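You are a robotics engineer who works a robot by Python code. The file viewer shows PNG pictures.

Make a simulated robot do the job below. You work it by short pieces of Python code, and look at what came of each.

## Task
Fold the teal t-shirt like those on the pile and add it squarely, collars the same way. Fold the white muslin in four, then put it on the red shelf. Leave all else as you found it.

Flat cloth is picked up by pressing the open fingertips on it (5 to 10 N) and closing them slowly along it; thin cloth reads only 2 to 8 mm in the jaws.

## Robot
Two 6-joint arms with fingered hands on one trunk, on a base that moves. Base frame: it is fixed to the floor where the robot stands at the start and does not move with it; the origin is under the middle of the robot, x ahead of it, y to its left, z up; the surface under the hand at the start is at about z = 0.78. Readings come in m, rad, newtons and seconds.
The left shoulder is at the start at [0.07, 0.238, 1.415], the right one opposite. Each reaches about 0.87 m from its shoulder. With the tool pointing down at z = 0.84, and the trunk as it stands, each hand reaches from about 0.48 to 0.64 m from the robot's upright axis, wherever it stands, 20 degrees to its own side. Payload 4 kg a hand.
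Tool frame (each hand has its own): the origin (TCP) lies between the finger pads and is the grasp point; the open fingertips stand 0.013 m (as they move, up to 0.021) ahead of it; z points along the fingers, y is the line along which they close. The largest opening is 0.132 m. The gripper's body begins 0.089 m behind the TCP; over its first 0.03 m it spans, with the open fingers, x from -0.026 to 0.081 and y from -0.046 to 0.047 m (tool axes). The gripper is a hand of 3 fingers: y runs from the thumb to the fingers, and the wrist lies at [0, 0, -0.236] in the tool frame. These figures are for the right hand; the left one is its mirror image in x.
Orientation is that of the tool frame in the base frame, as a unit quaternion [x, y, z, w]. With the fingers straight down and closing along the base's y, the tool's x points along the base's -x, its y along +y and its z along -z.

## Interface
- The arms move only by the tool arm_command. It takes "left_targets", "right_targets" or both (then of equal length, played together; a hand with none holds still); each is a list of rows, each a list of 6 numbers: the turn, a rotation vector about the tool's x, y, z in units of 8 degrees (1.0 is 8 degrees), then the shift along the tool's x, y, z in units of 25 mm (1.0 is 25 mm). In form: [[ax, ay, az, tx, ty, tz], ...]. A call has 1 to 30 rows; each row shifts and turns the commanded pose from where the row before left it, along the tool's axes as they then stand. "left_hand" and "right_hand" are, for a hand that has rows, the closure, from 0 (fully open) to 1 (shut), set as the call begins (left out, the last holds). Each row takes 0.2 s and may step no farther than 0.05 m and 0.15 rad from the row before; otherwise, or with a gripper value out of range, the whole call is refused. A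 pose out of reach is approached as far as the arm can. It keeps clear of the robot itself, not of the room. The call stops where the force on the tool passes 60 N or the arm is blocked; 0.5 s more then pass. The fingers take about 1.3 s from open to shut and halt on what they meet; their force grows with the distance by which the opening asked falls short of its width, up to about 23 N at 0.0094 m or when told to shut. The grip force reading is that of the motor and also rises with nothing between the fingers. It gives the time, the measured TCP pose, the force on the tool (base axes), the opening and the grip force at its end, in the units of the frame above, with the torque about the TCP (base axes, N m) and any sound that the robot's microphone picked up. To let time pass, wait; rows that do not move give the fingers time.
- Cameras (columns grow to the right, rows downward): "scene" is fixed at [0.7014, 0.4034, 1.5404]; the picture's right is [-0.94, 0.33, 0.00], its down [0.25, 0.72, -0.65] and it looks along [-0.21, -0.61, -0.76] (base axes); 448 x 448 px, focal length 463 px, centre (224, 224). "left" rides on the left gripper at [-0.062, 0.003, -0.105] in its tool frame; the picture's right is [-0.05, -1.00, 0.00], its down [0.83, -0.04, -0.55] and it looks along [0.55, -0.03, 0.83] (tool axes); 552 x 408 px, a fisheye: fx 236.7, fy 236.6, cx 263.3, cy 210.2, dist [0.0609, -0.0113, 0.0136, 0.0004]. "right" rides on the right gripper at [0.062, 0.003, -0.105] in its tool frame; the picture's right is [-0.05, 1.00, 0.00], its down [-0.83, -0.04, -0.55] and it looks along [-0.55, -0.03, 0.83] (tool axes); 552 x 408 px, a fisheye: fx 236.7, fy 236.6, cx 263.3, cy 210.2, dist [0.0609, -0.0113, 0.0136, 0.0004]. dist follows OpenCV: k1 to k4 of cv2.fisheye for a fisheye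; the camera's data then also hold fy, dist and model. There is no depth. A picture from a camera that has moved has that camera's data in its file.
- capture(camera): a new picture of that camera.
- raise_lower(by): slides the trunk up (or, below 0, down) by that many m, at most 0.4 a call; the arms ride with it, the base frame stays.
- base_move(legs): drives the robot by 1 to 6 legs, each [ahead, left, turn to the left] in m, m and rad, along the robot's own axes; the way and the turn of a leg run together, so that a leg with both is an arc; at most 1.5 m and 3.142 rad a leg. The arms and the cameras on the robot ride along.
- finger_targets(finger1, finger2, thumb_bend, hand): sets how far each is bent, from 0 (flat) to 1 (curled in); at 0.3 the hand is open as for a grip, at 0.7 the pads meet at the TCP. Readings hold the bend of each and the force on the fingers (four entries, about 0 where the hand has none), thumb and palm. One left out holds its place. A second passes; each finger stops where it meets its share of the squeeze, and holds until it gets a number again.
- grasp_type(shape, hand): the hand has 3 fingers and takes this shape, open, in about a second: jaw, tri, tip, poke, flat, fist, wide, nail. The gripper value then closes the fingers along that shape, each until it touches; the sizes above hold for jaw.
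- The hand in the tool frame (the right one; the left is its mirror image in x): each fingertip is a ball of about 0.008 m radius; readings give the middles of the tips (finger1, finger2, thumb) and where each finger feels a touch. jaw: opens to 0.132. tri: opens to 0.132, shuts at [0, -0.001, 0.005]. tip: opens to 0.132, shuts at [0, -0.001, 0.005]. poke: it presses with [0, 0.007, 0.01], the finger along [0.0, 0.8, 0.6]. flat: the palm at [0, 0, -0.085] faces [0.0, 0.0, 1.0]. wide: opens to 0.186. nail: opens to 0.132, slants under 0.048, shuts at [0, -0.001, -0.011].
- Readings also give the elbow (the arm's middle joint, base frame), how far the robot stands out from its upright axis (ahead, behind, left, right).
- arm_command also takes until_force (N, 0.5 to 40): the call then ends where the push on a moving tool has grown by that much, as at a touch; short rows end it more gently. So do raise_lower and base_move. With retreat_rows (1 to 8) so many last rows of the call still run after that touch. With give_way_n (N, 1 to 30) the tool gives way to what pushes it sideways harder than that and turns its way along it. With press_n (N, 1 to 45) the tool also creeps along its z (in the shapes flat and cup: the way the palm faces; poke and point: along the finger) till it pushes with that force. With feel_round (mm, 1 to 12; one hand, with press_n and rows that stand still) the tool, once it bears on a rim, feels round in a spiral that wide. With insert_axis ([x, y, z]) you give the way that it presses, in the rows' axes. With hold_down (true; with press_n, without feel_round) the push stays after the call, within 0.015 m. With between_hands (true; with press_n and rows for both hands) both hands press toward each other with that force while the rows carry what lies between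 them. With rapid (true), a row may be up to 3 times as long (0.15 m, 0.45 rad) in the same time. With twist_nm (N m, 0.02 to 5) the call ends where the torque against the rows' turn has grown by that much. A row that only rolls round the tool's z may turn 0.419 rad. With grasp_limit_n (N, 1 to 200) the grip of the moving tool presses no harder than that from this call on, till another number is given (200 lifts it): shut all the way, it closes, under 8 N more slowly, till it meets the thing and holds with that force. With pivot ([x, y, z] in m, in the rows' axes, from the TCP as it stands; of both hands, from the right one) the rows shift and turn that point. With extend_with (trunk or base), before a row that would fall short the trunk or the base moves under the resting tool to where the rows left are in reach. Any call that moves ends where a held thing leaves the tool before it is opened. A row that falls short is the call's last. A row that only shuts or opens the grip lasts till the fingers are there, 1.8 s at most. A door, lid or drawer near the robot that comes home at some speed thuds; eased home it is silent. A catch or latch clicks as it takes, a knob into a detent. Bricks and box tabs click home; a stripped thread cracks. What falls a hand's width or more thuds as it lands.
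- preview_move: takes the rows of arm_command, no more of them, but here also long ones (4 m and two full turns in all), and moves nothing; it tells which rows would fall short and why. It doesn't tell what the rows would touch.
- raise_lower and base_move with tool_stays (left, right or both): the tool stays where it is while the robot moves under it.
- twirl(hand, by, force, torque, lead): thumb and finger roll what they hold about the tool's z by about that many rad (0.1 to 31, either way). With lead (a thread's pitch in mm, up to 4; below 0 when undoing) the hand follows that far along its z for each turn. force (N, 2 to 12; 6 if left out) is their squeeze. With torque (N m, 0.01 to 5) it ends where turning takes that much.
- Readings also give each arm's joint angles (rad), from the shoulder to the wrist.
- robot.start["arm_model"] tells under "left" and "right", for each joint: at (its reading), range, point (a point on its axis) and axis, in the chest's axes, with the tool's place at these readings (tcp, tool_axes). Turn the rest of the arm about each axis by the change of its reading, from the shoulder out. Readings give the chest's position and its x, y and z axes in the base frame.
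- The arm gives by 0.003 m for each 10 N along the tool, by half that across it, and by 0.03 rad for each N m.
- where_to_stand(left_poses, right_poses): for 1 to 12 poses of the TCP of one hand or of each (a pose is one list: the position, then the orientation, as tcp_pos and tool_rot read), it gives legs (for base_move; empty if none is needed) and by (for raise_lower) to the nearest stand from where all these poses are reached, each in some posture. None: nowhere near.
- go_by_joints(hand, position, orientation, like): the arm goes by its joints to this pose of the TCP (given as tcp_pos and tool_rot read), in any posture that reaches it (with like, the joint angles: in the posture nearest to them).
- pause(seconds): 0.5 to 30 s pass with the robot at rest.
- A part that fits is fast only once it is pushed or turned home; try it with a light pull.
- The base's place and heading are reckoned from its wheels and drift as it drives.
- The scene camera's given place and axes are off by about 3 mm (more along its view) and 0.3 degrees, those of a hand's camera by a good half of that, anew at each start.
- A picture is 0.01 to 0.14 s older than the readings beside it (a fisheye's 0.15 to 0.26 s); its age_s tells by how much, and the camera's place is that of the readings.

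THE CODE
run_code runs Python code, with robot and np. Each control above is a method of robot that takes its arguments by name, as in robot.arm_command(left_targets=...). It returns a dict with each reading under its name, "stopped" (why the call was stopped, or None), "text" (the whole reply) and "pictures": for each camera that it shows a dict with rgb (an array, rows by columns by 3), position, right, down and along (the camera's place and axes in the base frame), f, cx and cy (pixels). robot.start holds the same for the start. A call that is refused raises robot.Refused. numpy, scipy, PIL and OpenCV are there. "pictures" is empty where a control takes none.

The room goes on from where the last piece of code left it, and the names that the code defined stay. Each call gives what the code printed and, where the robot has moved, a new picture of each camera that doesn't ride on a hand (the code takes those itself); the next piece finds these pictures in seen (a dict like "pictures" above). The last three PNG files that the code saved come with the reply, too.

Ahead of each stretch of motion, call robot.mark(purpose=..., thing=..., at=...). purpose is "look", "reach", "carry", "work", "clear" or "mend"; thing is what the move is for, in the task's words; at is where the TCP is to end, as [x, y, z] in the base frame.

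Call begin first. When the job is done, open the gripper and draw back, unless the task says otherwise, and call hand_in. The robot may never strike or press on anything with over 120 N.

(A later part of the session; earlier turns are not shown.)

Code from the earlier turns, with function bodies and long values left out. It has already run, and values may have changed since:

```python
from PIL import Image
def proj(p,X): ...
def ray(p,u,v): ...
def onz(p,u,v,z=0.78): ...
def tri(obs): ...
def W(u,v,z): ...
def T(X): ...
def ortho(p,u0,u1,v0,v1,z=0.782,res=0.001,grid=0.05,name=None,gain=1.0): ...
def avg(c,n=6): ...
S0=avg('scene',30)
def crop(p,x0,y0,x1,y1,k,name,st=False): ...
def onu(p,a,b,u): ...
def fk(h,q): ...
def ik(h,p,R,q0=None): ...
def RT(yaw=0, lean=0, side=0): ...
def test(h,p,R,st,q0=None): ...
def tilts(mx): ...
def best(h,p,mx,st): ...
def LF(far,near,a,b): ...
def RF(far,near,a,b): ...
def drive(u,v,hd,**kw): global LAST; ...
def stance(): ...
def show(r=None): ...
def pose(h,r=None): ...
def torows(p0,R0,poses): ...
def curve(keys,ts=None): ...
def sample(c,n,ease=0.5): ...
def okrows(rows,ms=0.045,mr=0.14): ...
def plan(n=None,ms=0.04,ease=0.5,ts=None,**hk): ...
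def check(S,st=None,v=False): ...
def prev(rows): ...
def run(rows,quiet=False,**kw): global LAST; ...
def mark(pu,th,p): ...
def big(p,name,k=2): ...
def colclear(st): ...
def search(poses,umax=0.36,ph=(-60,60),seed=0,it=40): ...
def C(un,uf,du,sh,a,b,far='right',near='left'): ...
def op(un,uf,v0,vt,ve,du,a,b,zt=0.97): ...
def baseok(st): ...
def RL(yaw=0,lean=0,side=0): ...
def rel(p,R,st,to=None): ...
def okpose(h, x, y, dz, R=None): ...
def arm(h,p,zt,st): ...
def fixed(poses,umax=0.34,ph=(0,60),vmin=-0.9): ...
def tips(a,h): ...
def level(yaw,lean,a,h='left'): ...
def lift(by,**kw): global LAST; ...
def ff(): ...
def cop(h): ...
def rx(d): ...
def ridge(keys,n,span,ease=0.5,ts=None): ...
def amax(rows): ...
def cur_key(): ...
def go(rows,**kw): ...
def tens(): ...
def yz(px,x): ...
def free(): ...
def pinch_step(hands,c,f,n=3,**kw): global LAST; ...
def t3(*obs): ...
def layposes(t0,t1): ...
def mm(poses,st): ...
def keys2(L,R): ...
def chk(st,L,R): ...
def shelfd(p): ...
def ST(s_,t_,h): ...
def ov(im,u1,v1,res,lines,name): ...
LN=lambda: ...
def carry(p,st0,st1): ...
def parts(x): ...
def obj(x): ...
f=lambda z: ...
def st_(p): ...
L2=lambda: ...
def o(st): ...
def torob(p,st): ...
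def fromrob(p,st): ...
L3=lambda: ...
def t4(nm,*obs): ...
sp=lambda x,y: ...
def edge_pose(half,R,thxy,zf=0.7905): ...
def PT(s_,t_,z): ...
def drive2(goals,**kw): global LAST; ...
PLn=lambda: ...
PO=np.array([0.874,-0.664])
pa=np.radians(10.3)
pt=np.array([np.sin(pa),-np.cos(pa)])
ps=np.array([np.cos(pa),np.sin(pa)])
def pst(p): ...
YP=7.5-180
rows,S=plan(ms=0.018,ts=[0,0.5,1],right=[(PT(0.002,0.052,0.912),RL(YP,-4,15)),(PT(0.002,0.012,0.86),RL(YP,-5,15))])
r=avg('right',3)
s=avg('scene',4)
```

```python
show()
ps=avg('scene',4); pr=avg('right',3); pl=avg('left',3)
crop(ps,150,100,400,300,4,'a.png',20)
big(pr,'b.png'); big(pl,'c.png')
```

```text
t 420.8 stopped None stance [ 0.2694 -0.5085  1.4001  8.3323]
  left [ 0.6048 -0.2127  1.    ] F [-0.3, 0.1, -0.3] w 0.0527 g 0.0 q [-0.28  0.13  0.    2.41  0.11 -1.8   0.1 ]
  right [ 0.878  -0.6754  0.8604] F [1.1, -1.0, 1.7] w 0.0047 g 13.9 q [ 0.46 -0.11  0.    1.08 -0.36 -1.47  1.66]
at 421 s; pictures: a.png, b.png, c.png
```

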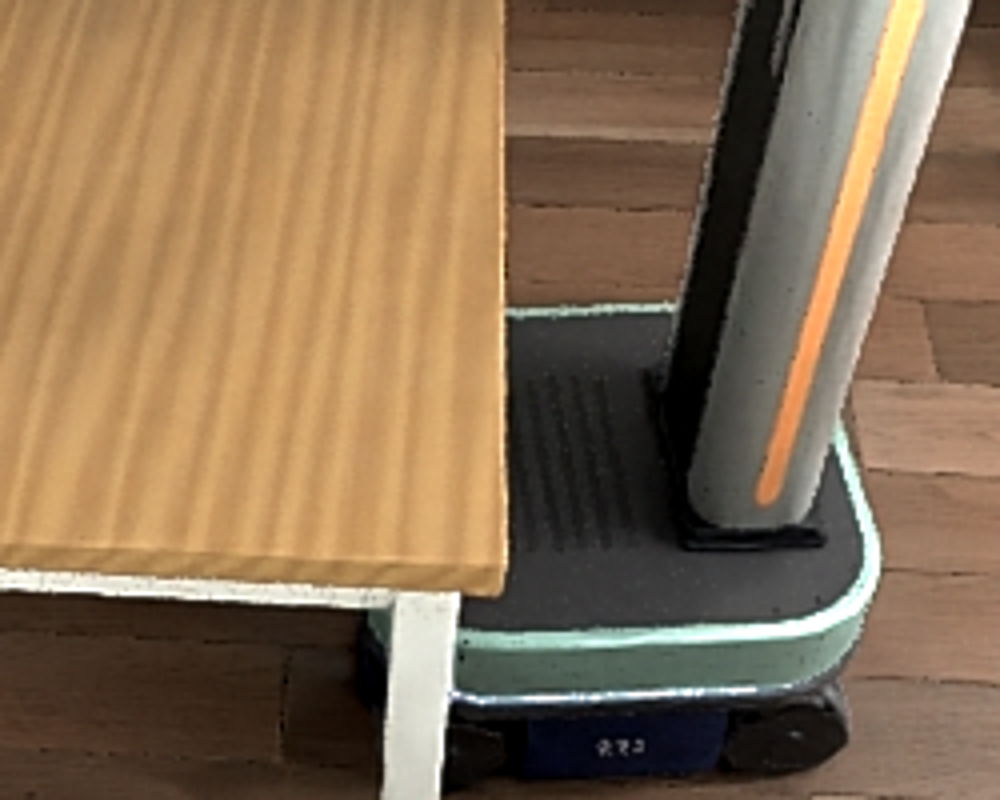

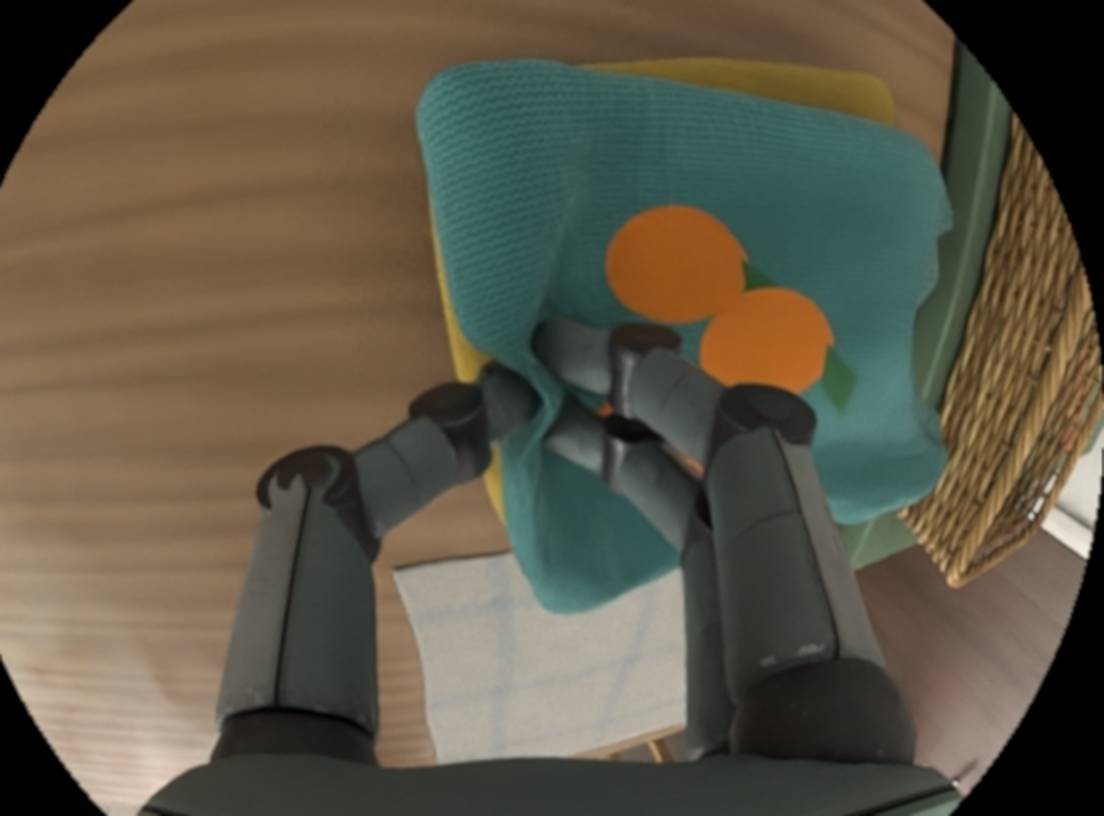

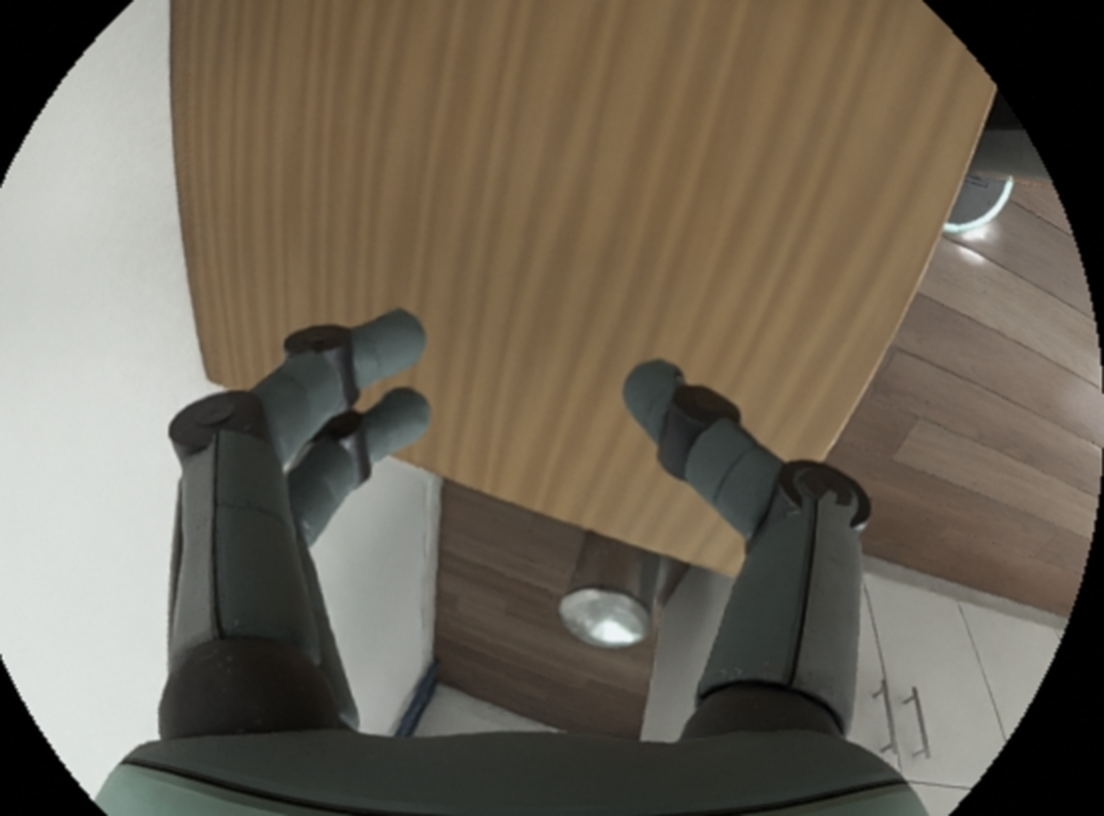

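```python
psc=ps; ps=np.array([np.cos(np.radians(10.3)),np.sin(np.radians(10.3))]); print(pt,PT(0.002,0.012,0.86))
print(proj(psc,W(*PT(0,0.11,0.82))))
big(psc,'a.png',2)
crop(psc,30,0,190,110,7,'b.png')
crop(S0,30,0,190,110,7,'c.png')
```

```text
[ 0.1788 -0.9839] [ 0.8781 -0.6754  0.86  ]
[125.8404  27.2698]
at 421 s; pictures: a.png, b.png, c.png
```

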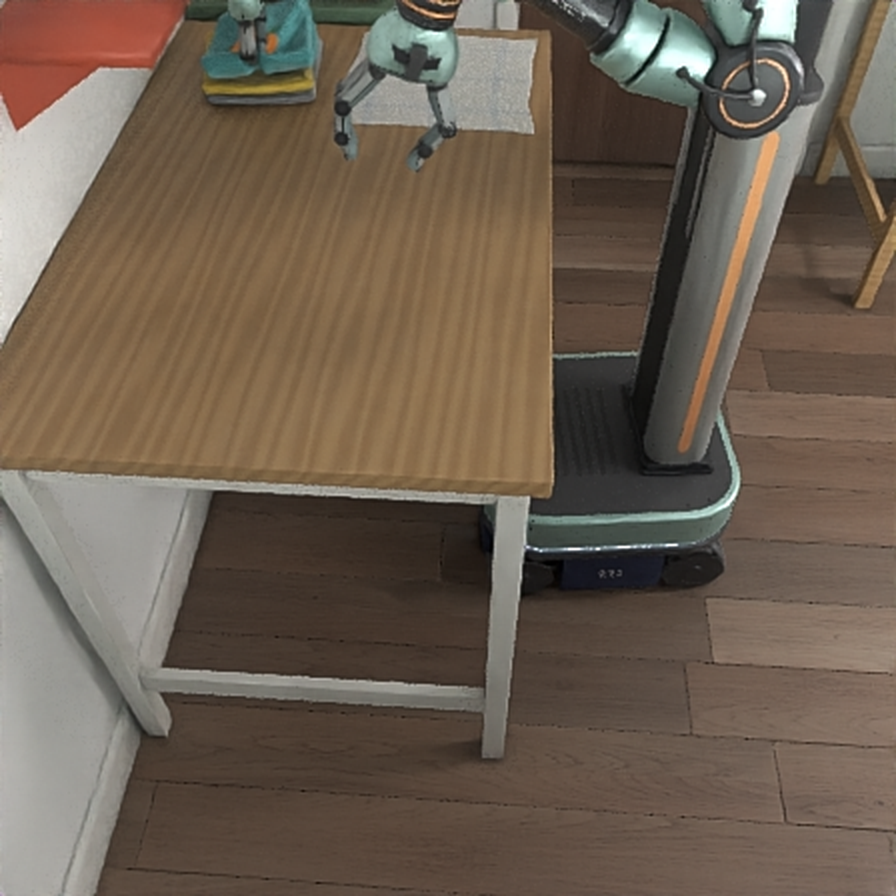

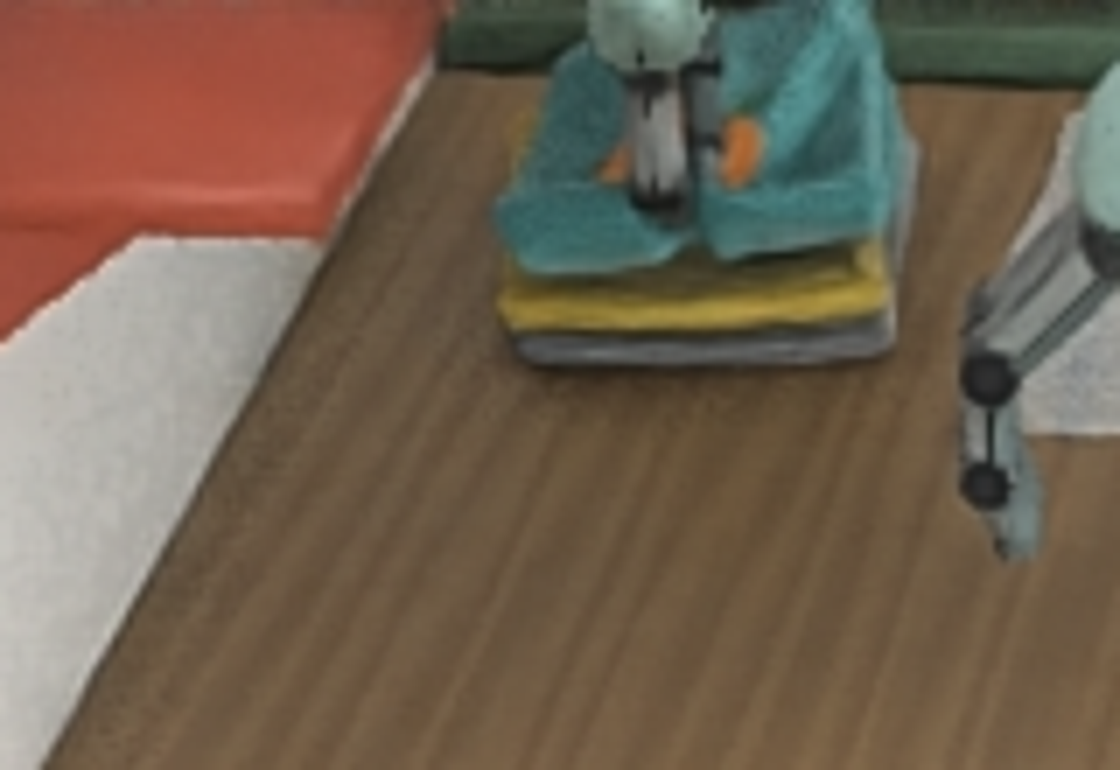

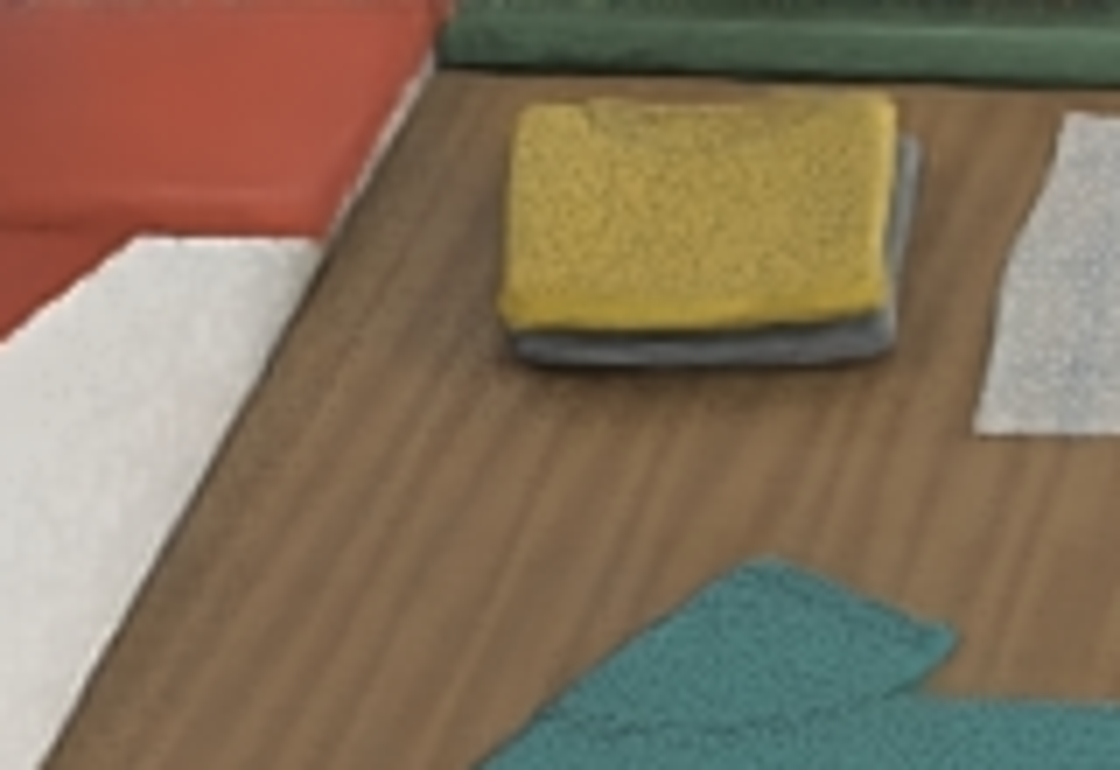

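```python
mark('carry','teal t-shirt',PT(0.002,0.007,0.842))
rows,S=plan(n=3,right=[(W(*PT(0.002,0.007,0.842)),RL(YP-0,-5,15))]) if False else (None,None)
print(pose('right'), RL(YP,-5,15))
```

```text
(array([ 0.878 , -0.6754,  0.8604]), array([[ 0.9876,  0.1022,  0.1194],
       [ 0.1287, -0.962 , -0.2409],
       [ 0.0902,  0.2533, -0.9632]])) [[ 0.9877  0.1037  0.1172]
 [ 0.13   -0.9606 -0.2456]
 [ 0.0872  0.2578 -0.9623]]
at 421 s; pictures: none, as the robot has not moved
```

```python
mark('carry','teal t-shirt',PT(0.002,0.008,0.842))
rows,S=plan(n=3,right=[(PT(0.002,0.008,0.842),RL(YP,-5,15))]); check(S)
go(rows)
psc=avg('scene',4); pr=avg('right',3)
crop(psc,70,0,190,80,9,'a.png'); big(pr,'b.png')
```

```text
right n 3 min margin 0.036 reach 0.044 q1 -0.09 q5 1.43 shelf wrist 0.089 elbow 0.362
t 421.9 stopped None stance [ 0.2694 -0.5085  1.4001  8.3323]
  left [ 0.6046 -0.2128  1.0001] F [-0.2, 0.4, -0.3] w 0.0527 g 0.0 q [-0.28  0.13  0.    2.41  0.11 -1.8   0.1 ]
  right [ 0.878  -0.6726  0.8429] F [0.8, -0.8, 3.4] w 0.0047 g 14.1 q [ 0.48 -0.11  0.    0.99 -0.37 -1.41  1.69]
at 422 s; pictures: scene, a.png, b.png
```

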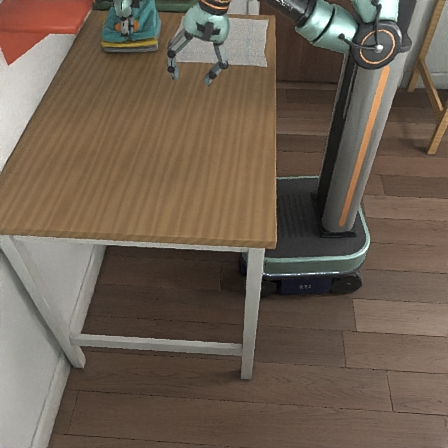

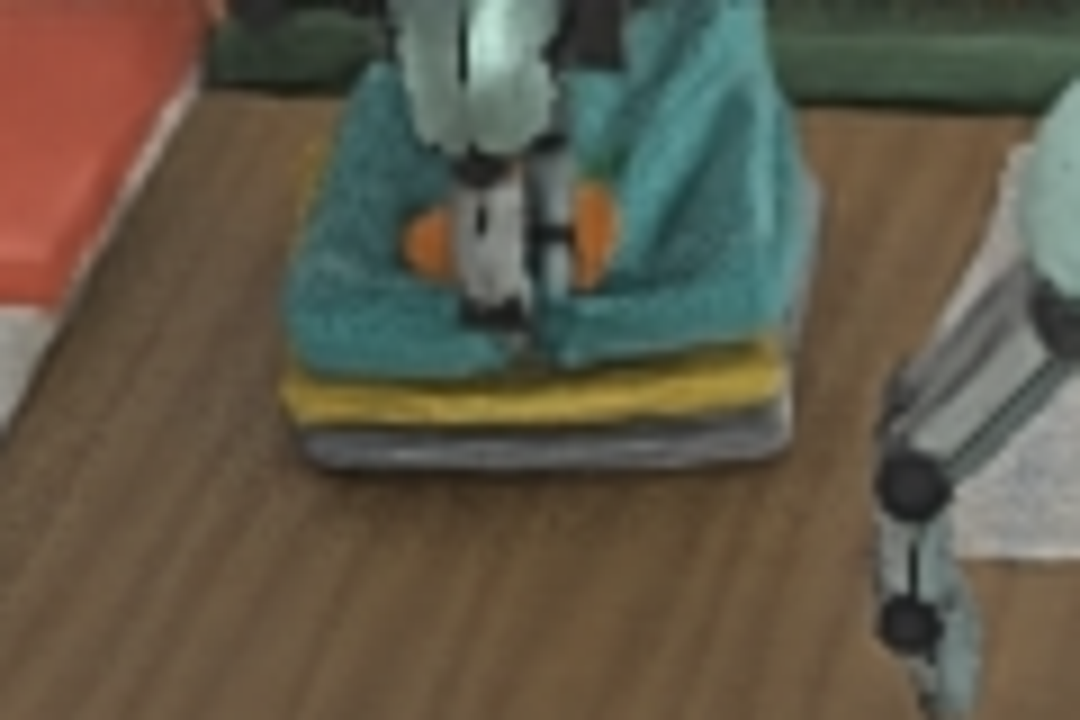

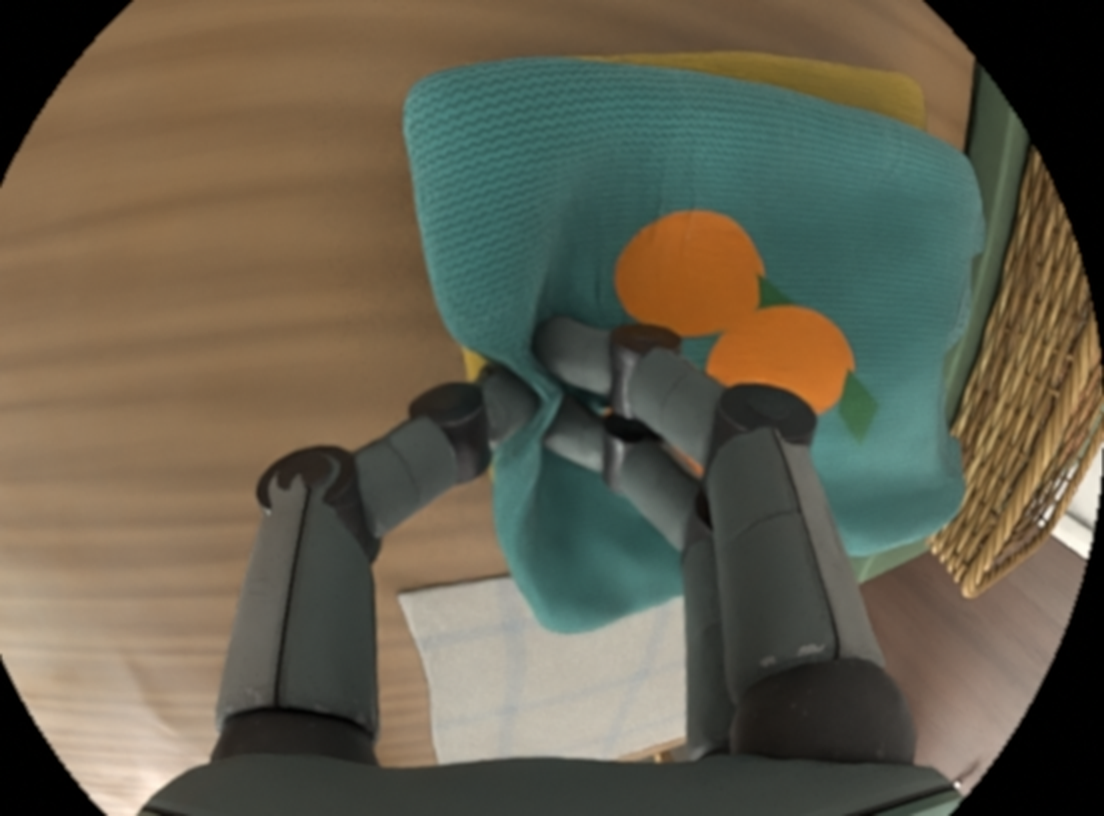

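```python
mark('clear','teal t-shirt',PT(0.002,-0.003,0.856))
rows,S=plan(n=5,right=[(PT(0.002,-0.003,0.856),RL(YP,-5,15))]); check(S)
go(rows,right_hand=0.62)
psc=avg('scene',4); pr=avg('right',3)
crop(psc,70,0,190,80,9,'a.png'); big(pr,'b.png'); ff()
```

```text
right n 5 min margin 0.037 reach 0.045 q1 -0.11 q5 1.43 shelf wrist 0.080 elbow 0.362
t 423.2 stopped None stance [ 0.2694 -0.5085  1.4001  8.3323]
  left [ 0.6048 -0.2126  1.    ] F [-0.1, 0.2, -0.2] w 0.0527 g 0.1 q [-0.28  0.13  0.    2.41  0.11 -1.8   0.1 ]
  right [ 0.8754 -0.6603  0.8551] F [1.0, -0.6, 1.6] w 0.0499 g 0.0 q [ 0.48 -0.14  0.    1.03 -0.39 -1.46  1.69]
  left fingers [0.0, 0.1, 0.1, 0.0, 0.0, 0.1] tips [[-0.0124, 0.0345, 0.0043], [0.0119, 0.0344, 0.0052], [0.0007, -0.0352, 0.0038]] tipz [1.0066 1.0057 0.9855]
  right fingers [0.0, 0.0, 0.0, 0.1, 0.0, 0.1] tips [[0.0119, 0.0323, 0.0044], [-0.0119, 0.0326, 0.0051], [-0.0005, -0.0348, 0.0037]] tipz [0.8602 0.8577 0.8425]
at 423 s; pictures: scene, a.png, b.png
```

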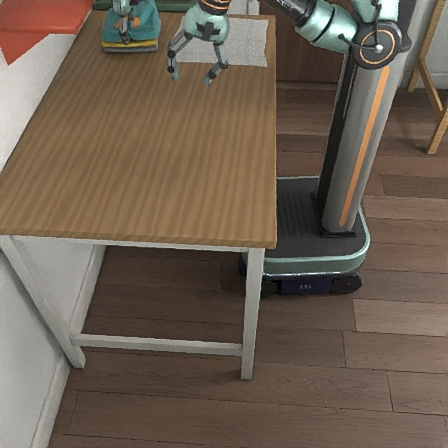

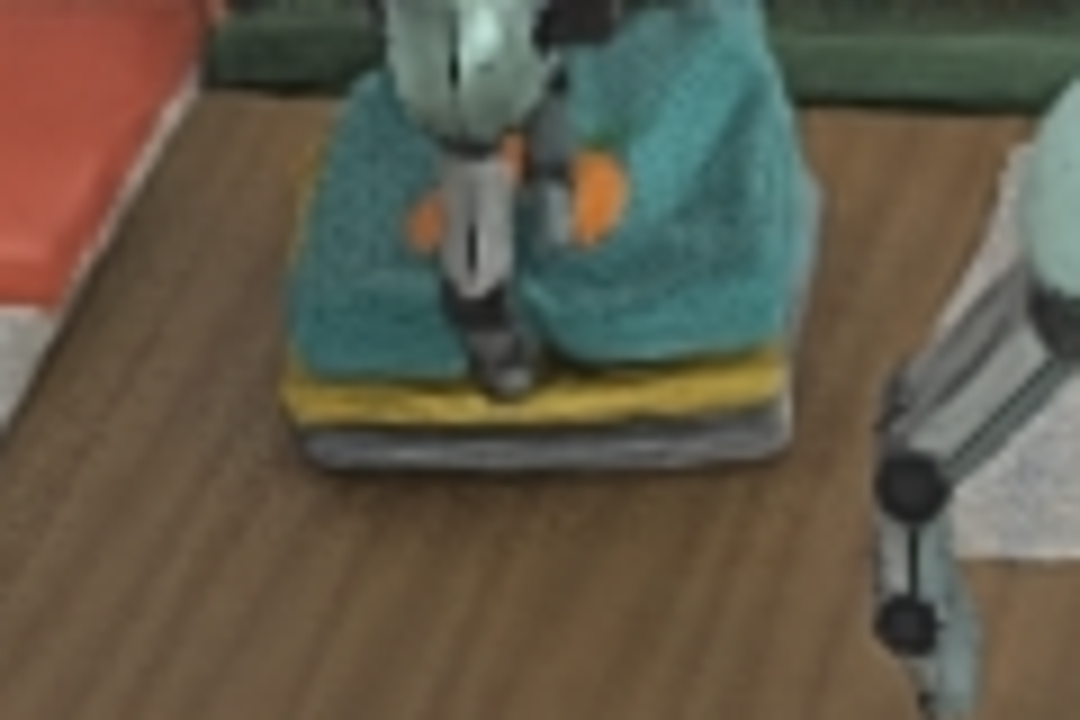

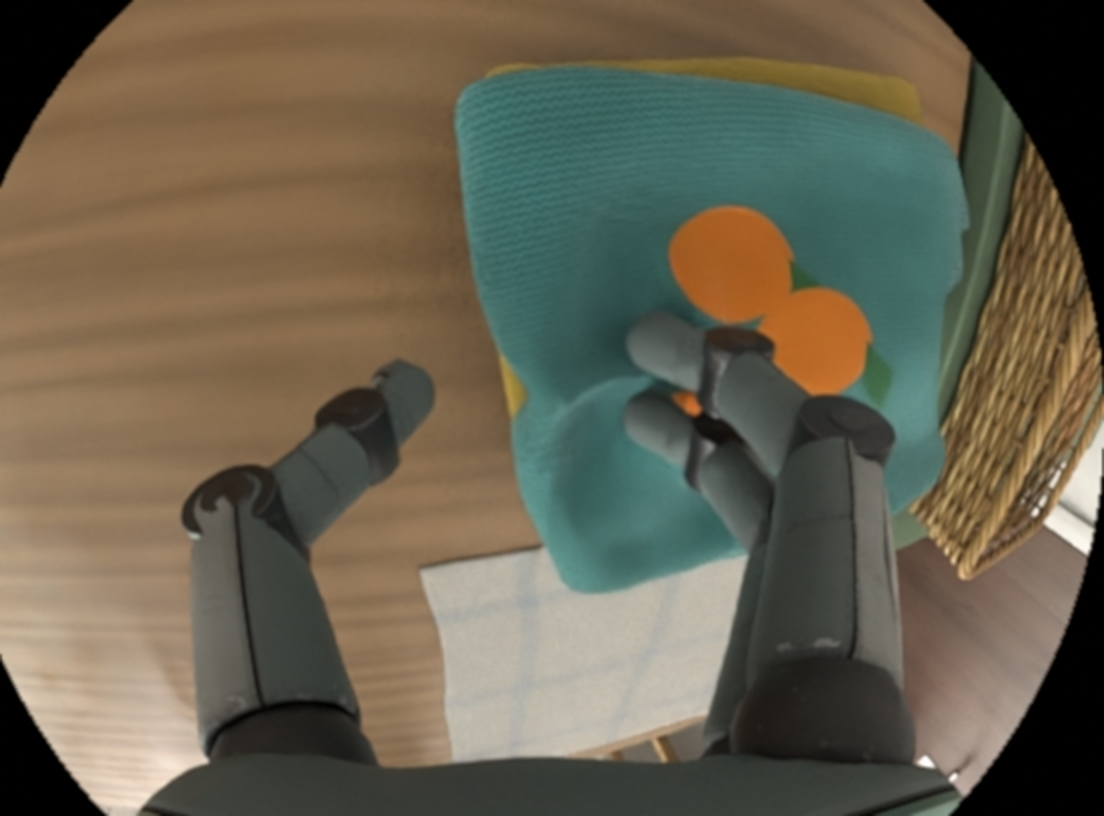

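```python
R3=pr
e=(0.67,-0.74,0.92)
rows,S=plan(right=[((0.862,-0.660,0.905),RL(YP+5,-3,12)),((0.78,-0.69,0.96),RL(-135,0,3)),(e,RL(-75,0,0))]); check(S); print(len(rows['right']))
prev(rows)
```

```text
right n 18 min margin 0.001 reach 0.064 q1 -0.11 q5 2.00 shelf wrist 0.091 elbow 0.367
18
every row is in reach
right fingertips at the last pose, as now bent (base frame): [[0.361, -0.936, 0.914], [0.358, -0.959, 0.914], [0.293, -0.938, 0.915]]
at 423 s; pictures: scene
```

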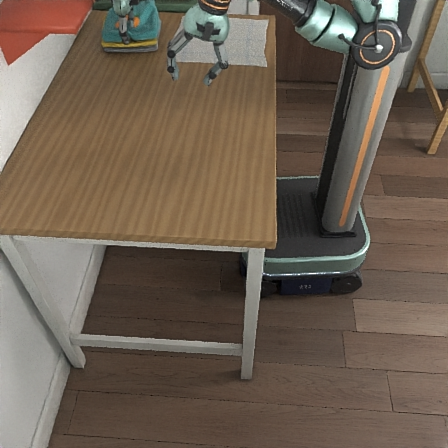

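```python
mark('clear','teal t-shirt',e)
r=rows['right']
run({'right':r[:9]}); Ra=avg('right',3)
run({'right':r[9:]}); Rb=avg('right',4)
psc=avg('scene',4)
crop(psc,70,0,190,80,9,'a.png'); big(Ra,'b.png'); big(Rb,'c.png')
```

```text
t 425.7 stopped None stance [ 0.2694 -0.5085  1.4001  8.3323]
  left [ 0.6049 -0.2129  1.0001] F [0.0, 0.3, 0.0] w 0.0527 g 0.1 q [-0.28  0.13  0.    2.41  0.11 -1.8   0.1 ]
  right [ 0.7619 -0.698   0.9597] F [1.2, -0.6, 1.6] w 0.0499 g 0.0 q [ 0.16  0.03  0.    1.85  0.01 -1.98  0.77]
t 428.1 stopped None stance [ 0.2694 -0.5085  1.4001  8.3323]
  left [ 0.6049 -0.213   1.0001] F [0.0, 0.1, 0.2] w 0.0527 g 0.1 q [-0.28  0.13  0.    2.4   0.11 -1.8   0.1 ]
  right [ 0.6689 -0.7407  0.9195] F [0.7, -0.2, 1.7] w 0.0499 g 0.1 q [-0.16  0.22  0.    2.06  0.22 -1.88 -0.01]
at 428 s; pictures: scene, a.png, b.png, c.png
```

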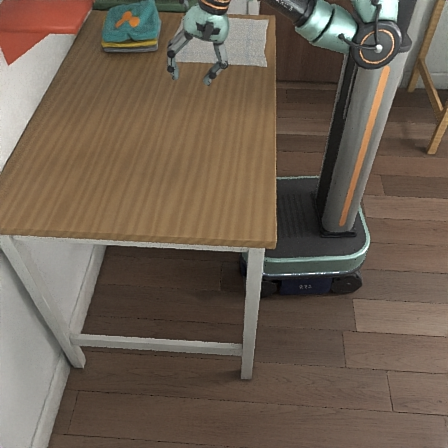

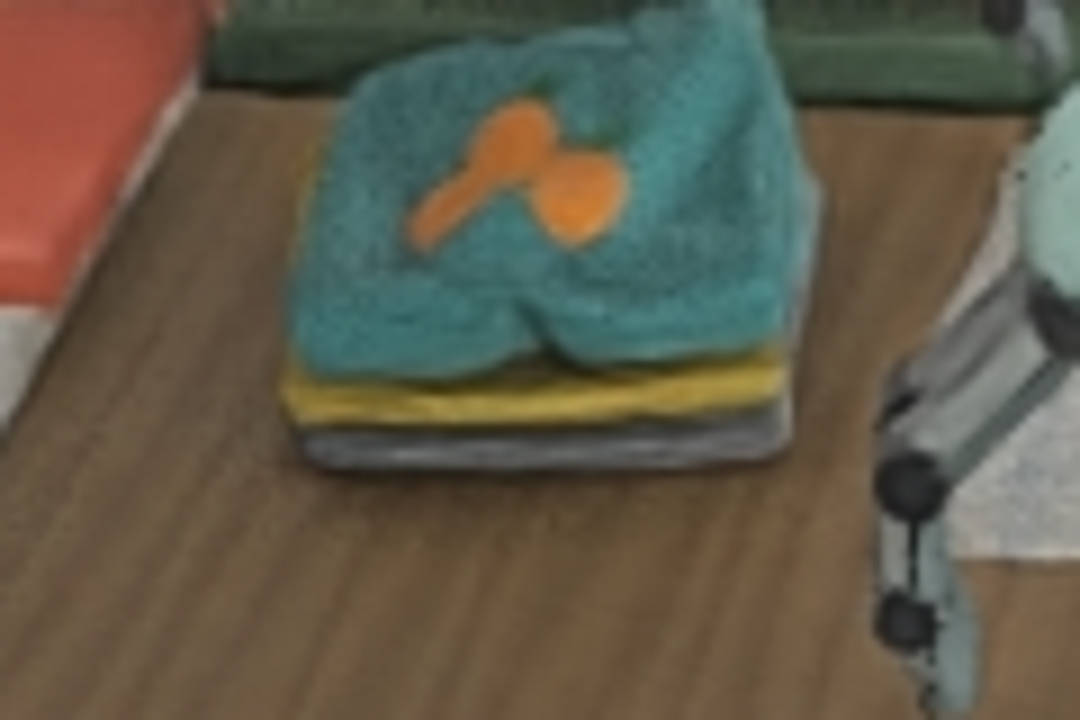

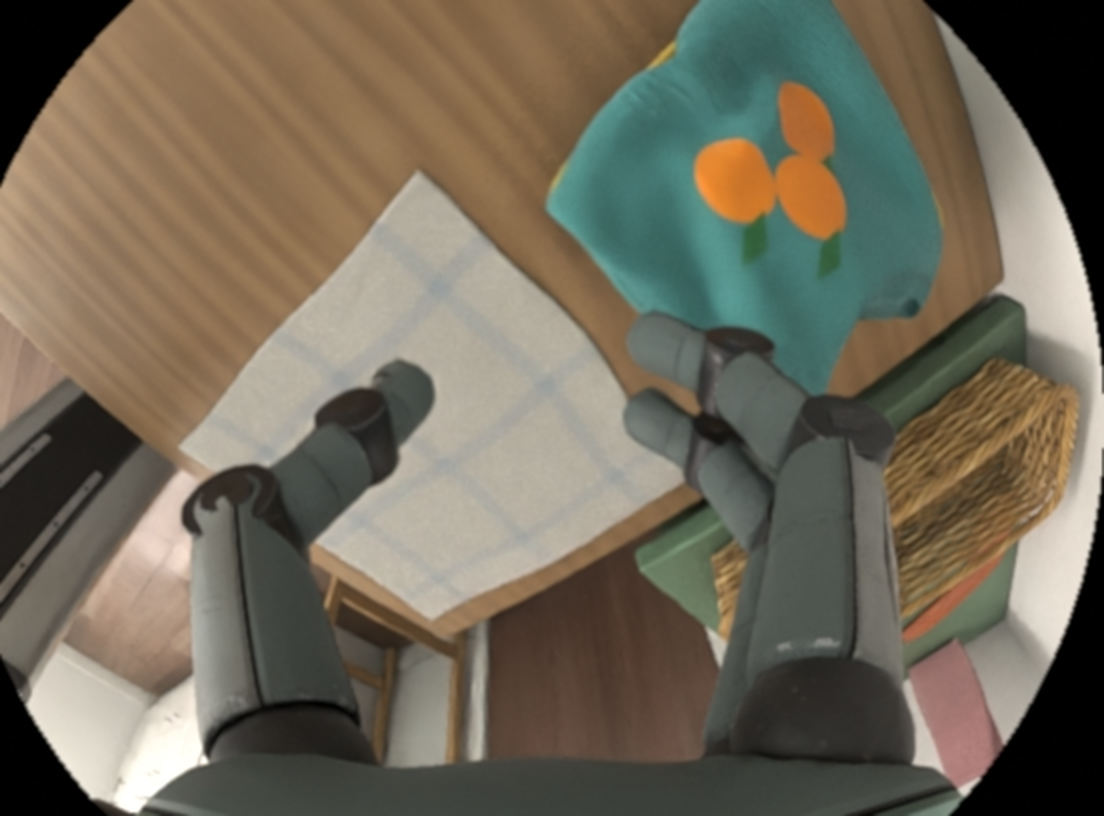

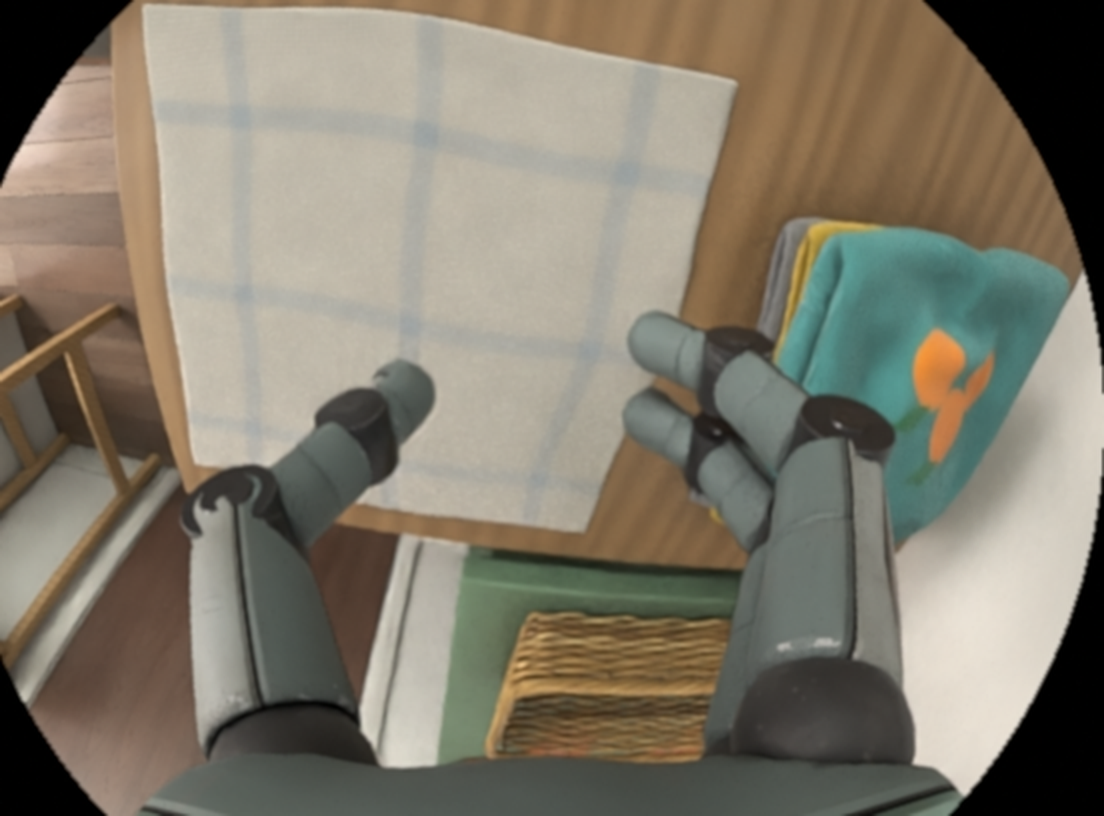

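```python
def sc(x,y): return (psc,70+x/9-0.5+0.5/9,y/9-0.5+0.5/9)
def hc(p,x,y): return (p,x/2-0.25,y/2-0.25)
for nm,a in dict(oA=[hc(Ra,737,180),hc(Rb,940,366),sc(578,195)],oB=[hc(Ra,812,195),hc(Rb,950,425),sc(515,140),hc(R3,815,340)],oC=[hc(Ra,807,122),hc(R3,730,263)],leafA=[hc(Ra,752,258),hc(Rb,900,428)],leafB=[hc(Ra,826,272),hc(Rb,912,482),hc(R3,880,398)],nearfold=[hc(Ra,552,205),hc(Rb,840,238),sc(780,320)],farneck=[hc(Ra,915,310),hc(R3,968,225)]).items():
    X=t3(*a); print(nm,X)
```

```text
[ 0.8553 -0.7152  0.8697] [0.0061 0.0016 0.0055]
oA [ 0.8553 -0.7152  0.8697]
[ 0.8862 -0.7421  0.8709] [0.0034 0.0024 0.01   0.0064]
oB [ 0.8862 -0.7421  0.8709]
[ 0.9101 -0.7162  0.8564] [0.0008 0.0008]
oC [ 0.9101 -0.7162  0.8564]
[ 0.85   -0.7488  0.8718] [0.0006 0.0006]
leafA [ 0.85   -0.7488  0.8718]
[ 0.8767 -0.7732  0.8779] [0.0009 0.0004 0.0005]
leafB [ 0.8767 -0.7732  0.8779]
[ 0.786  -0.6831  0.8441] [0.0057 0.0023 0.0072]
nearfold [ 0.786  -0.6831  0.8441]
[ 0.9406 -0.8552  0.8477] [0.0015 0.0015]
farneck [ 0.9406 -0.8552  0.8477]
at 428 s; pictures: none, as the robot has not moved
```

```python
e=(0.73,-0.88,0.885)
rows,S=plan(right=[(e,RL(10,22,0))]); check(S); print(len(rows['right']))
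mark('reach','teal t-shirt',e)
go(rows,right_hand=0.25)
Rc=avg('right',4); big(Rc,'a.png'); crop(Rc,150,40,400,260,4,'b.png',True)
```

```text
right n 14 min margin 0.037 reach 0.204 q1 0.27 q5 1.85 shelf wrist 0.308 elbow 0.581
14
t 432.0 stopped None stance [ 0.2694 -0.5085  1.4001  8.3323]
  left [ 0.6049 -0.2136  1.0003] F [0.0, 0.1, -0.4] w 0.0527 g 0.1 q [-0.28  0.13  0.    2.4   0.11 -1.8   0.1 ]
  right [ 0.7311 -0.8787  0.8839] F [-0.9, 0.6, 1.3] w 0.0983 g 0.0 q [-0.42  0.84  0.    1.86  0.69 -0.98 -1.36]
at 432 s; pictures: scene, a.png, b.png
```

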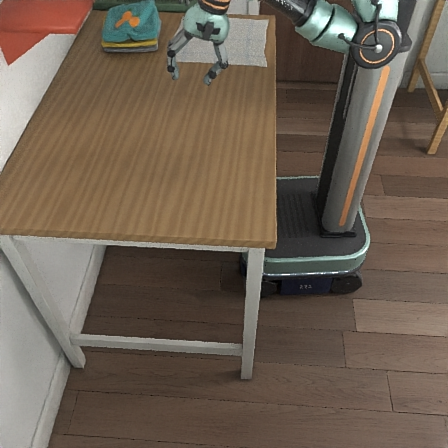

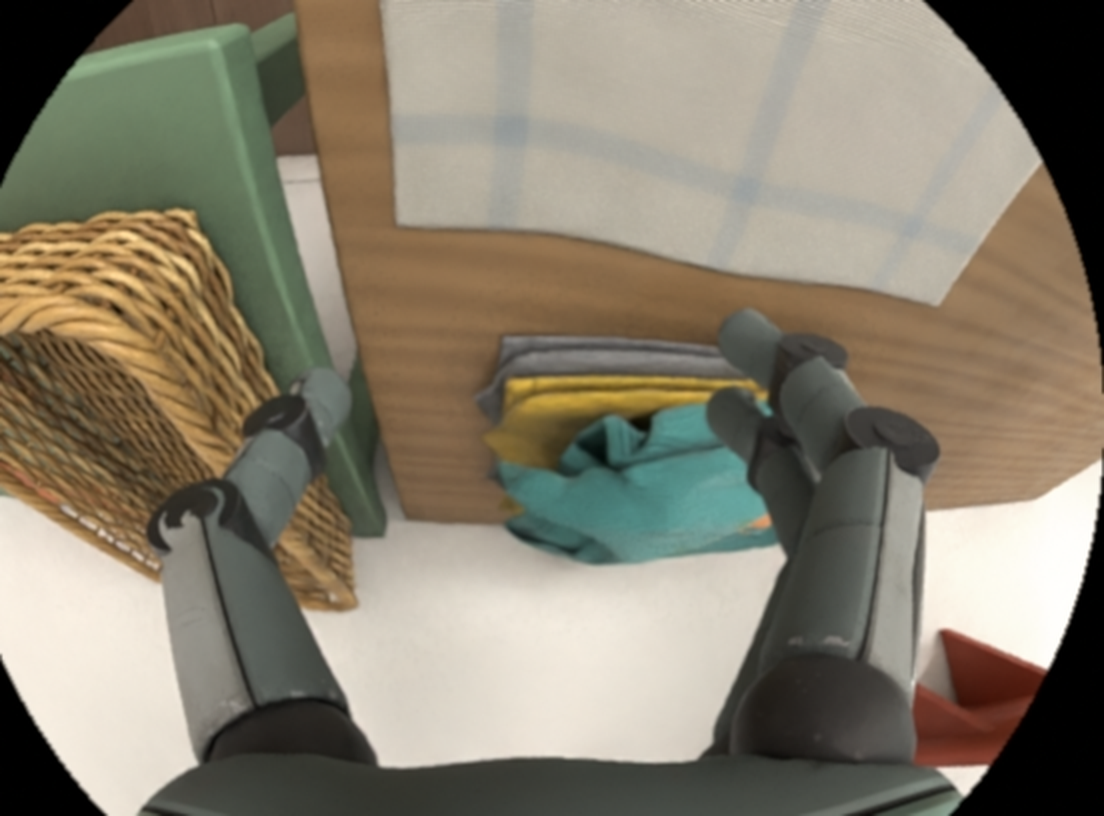

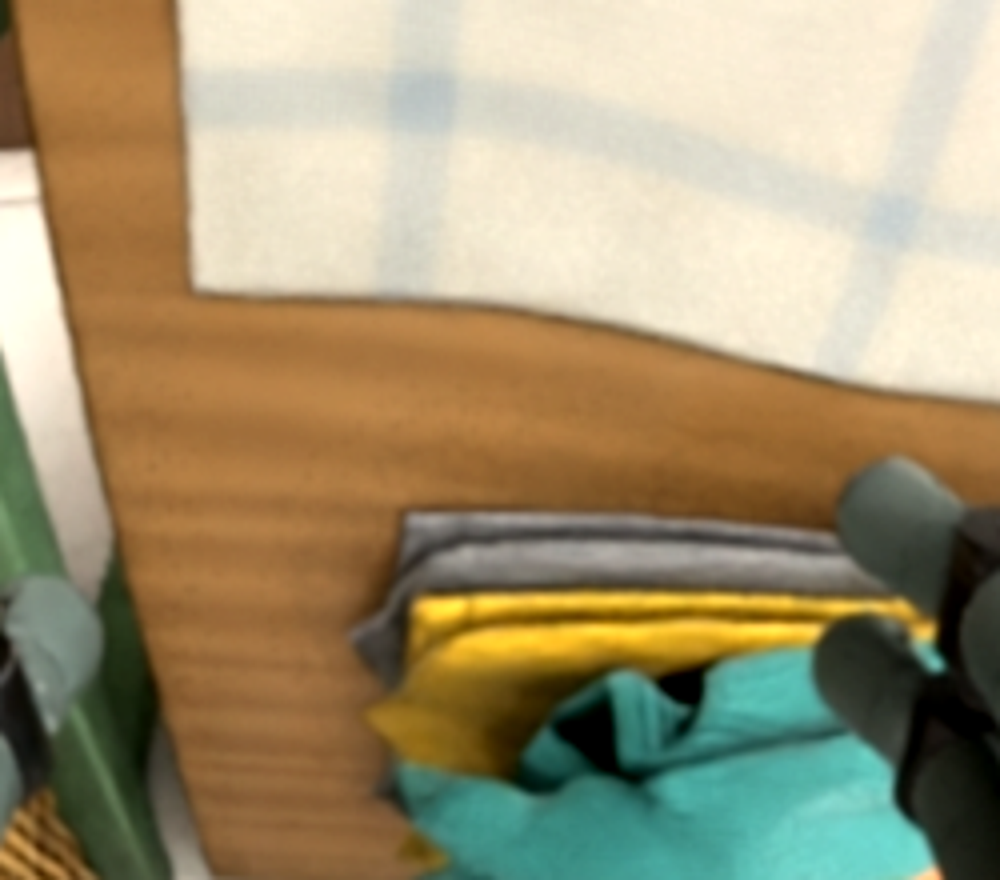

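```python
Rc=avg('right',8)
a=Rc['rgb'][155:295,225:405].astype(float)/255
a=(a**0.75*255).astype(np.uint8)
Image.fromarray(a[::-1,::-1]).resize((180*6,140*6),Image.LANCZOS).save('a.png')
im=ortho(Rc,0.72,1.05,-0.97,-0.6,z=0.815,res=0.0005,name='b.png'); ov(im,1.05,-0.6,0.0005,PLn(),'b.png')
im=ortho(Ra,0.72,1.05,-0.97,-0.6,z=0.85,res=0.0005,name='c.png'); ov(im,1.05,-0.6,0.0005,PLn(),'c.png')
```

```text
at 432 s; pictures: a.png, b.png, c.png
```

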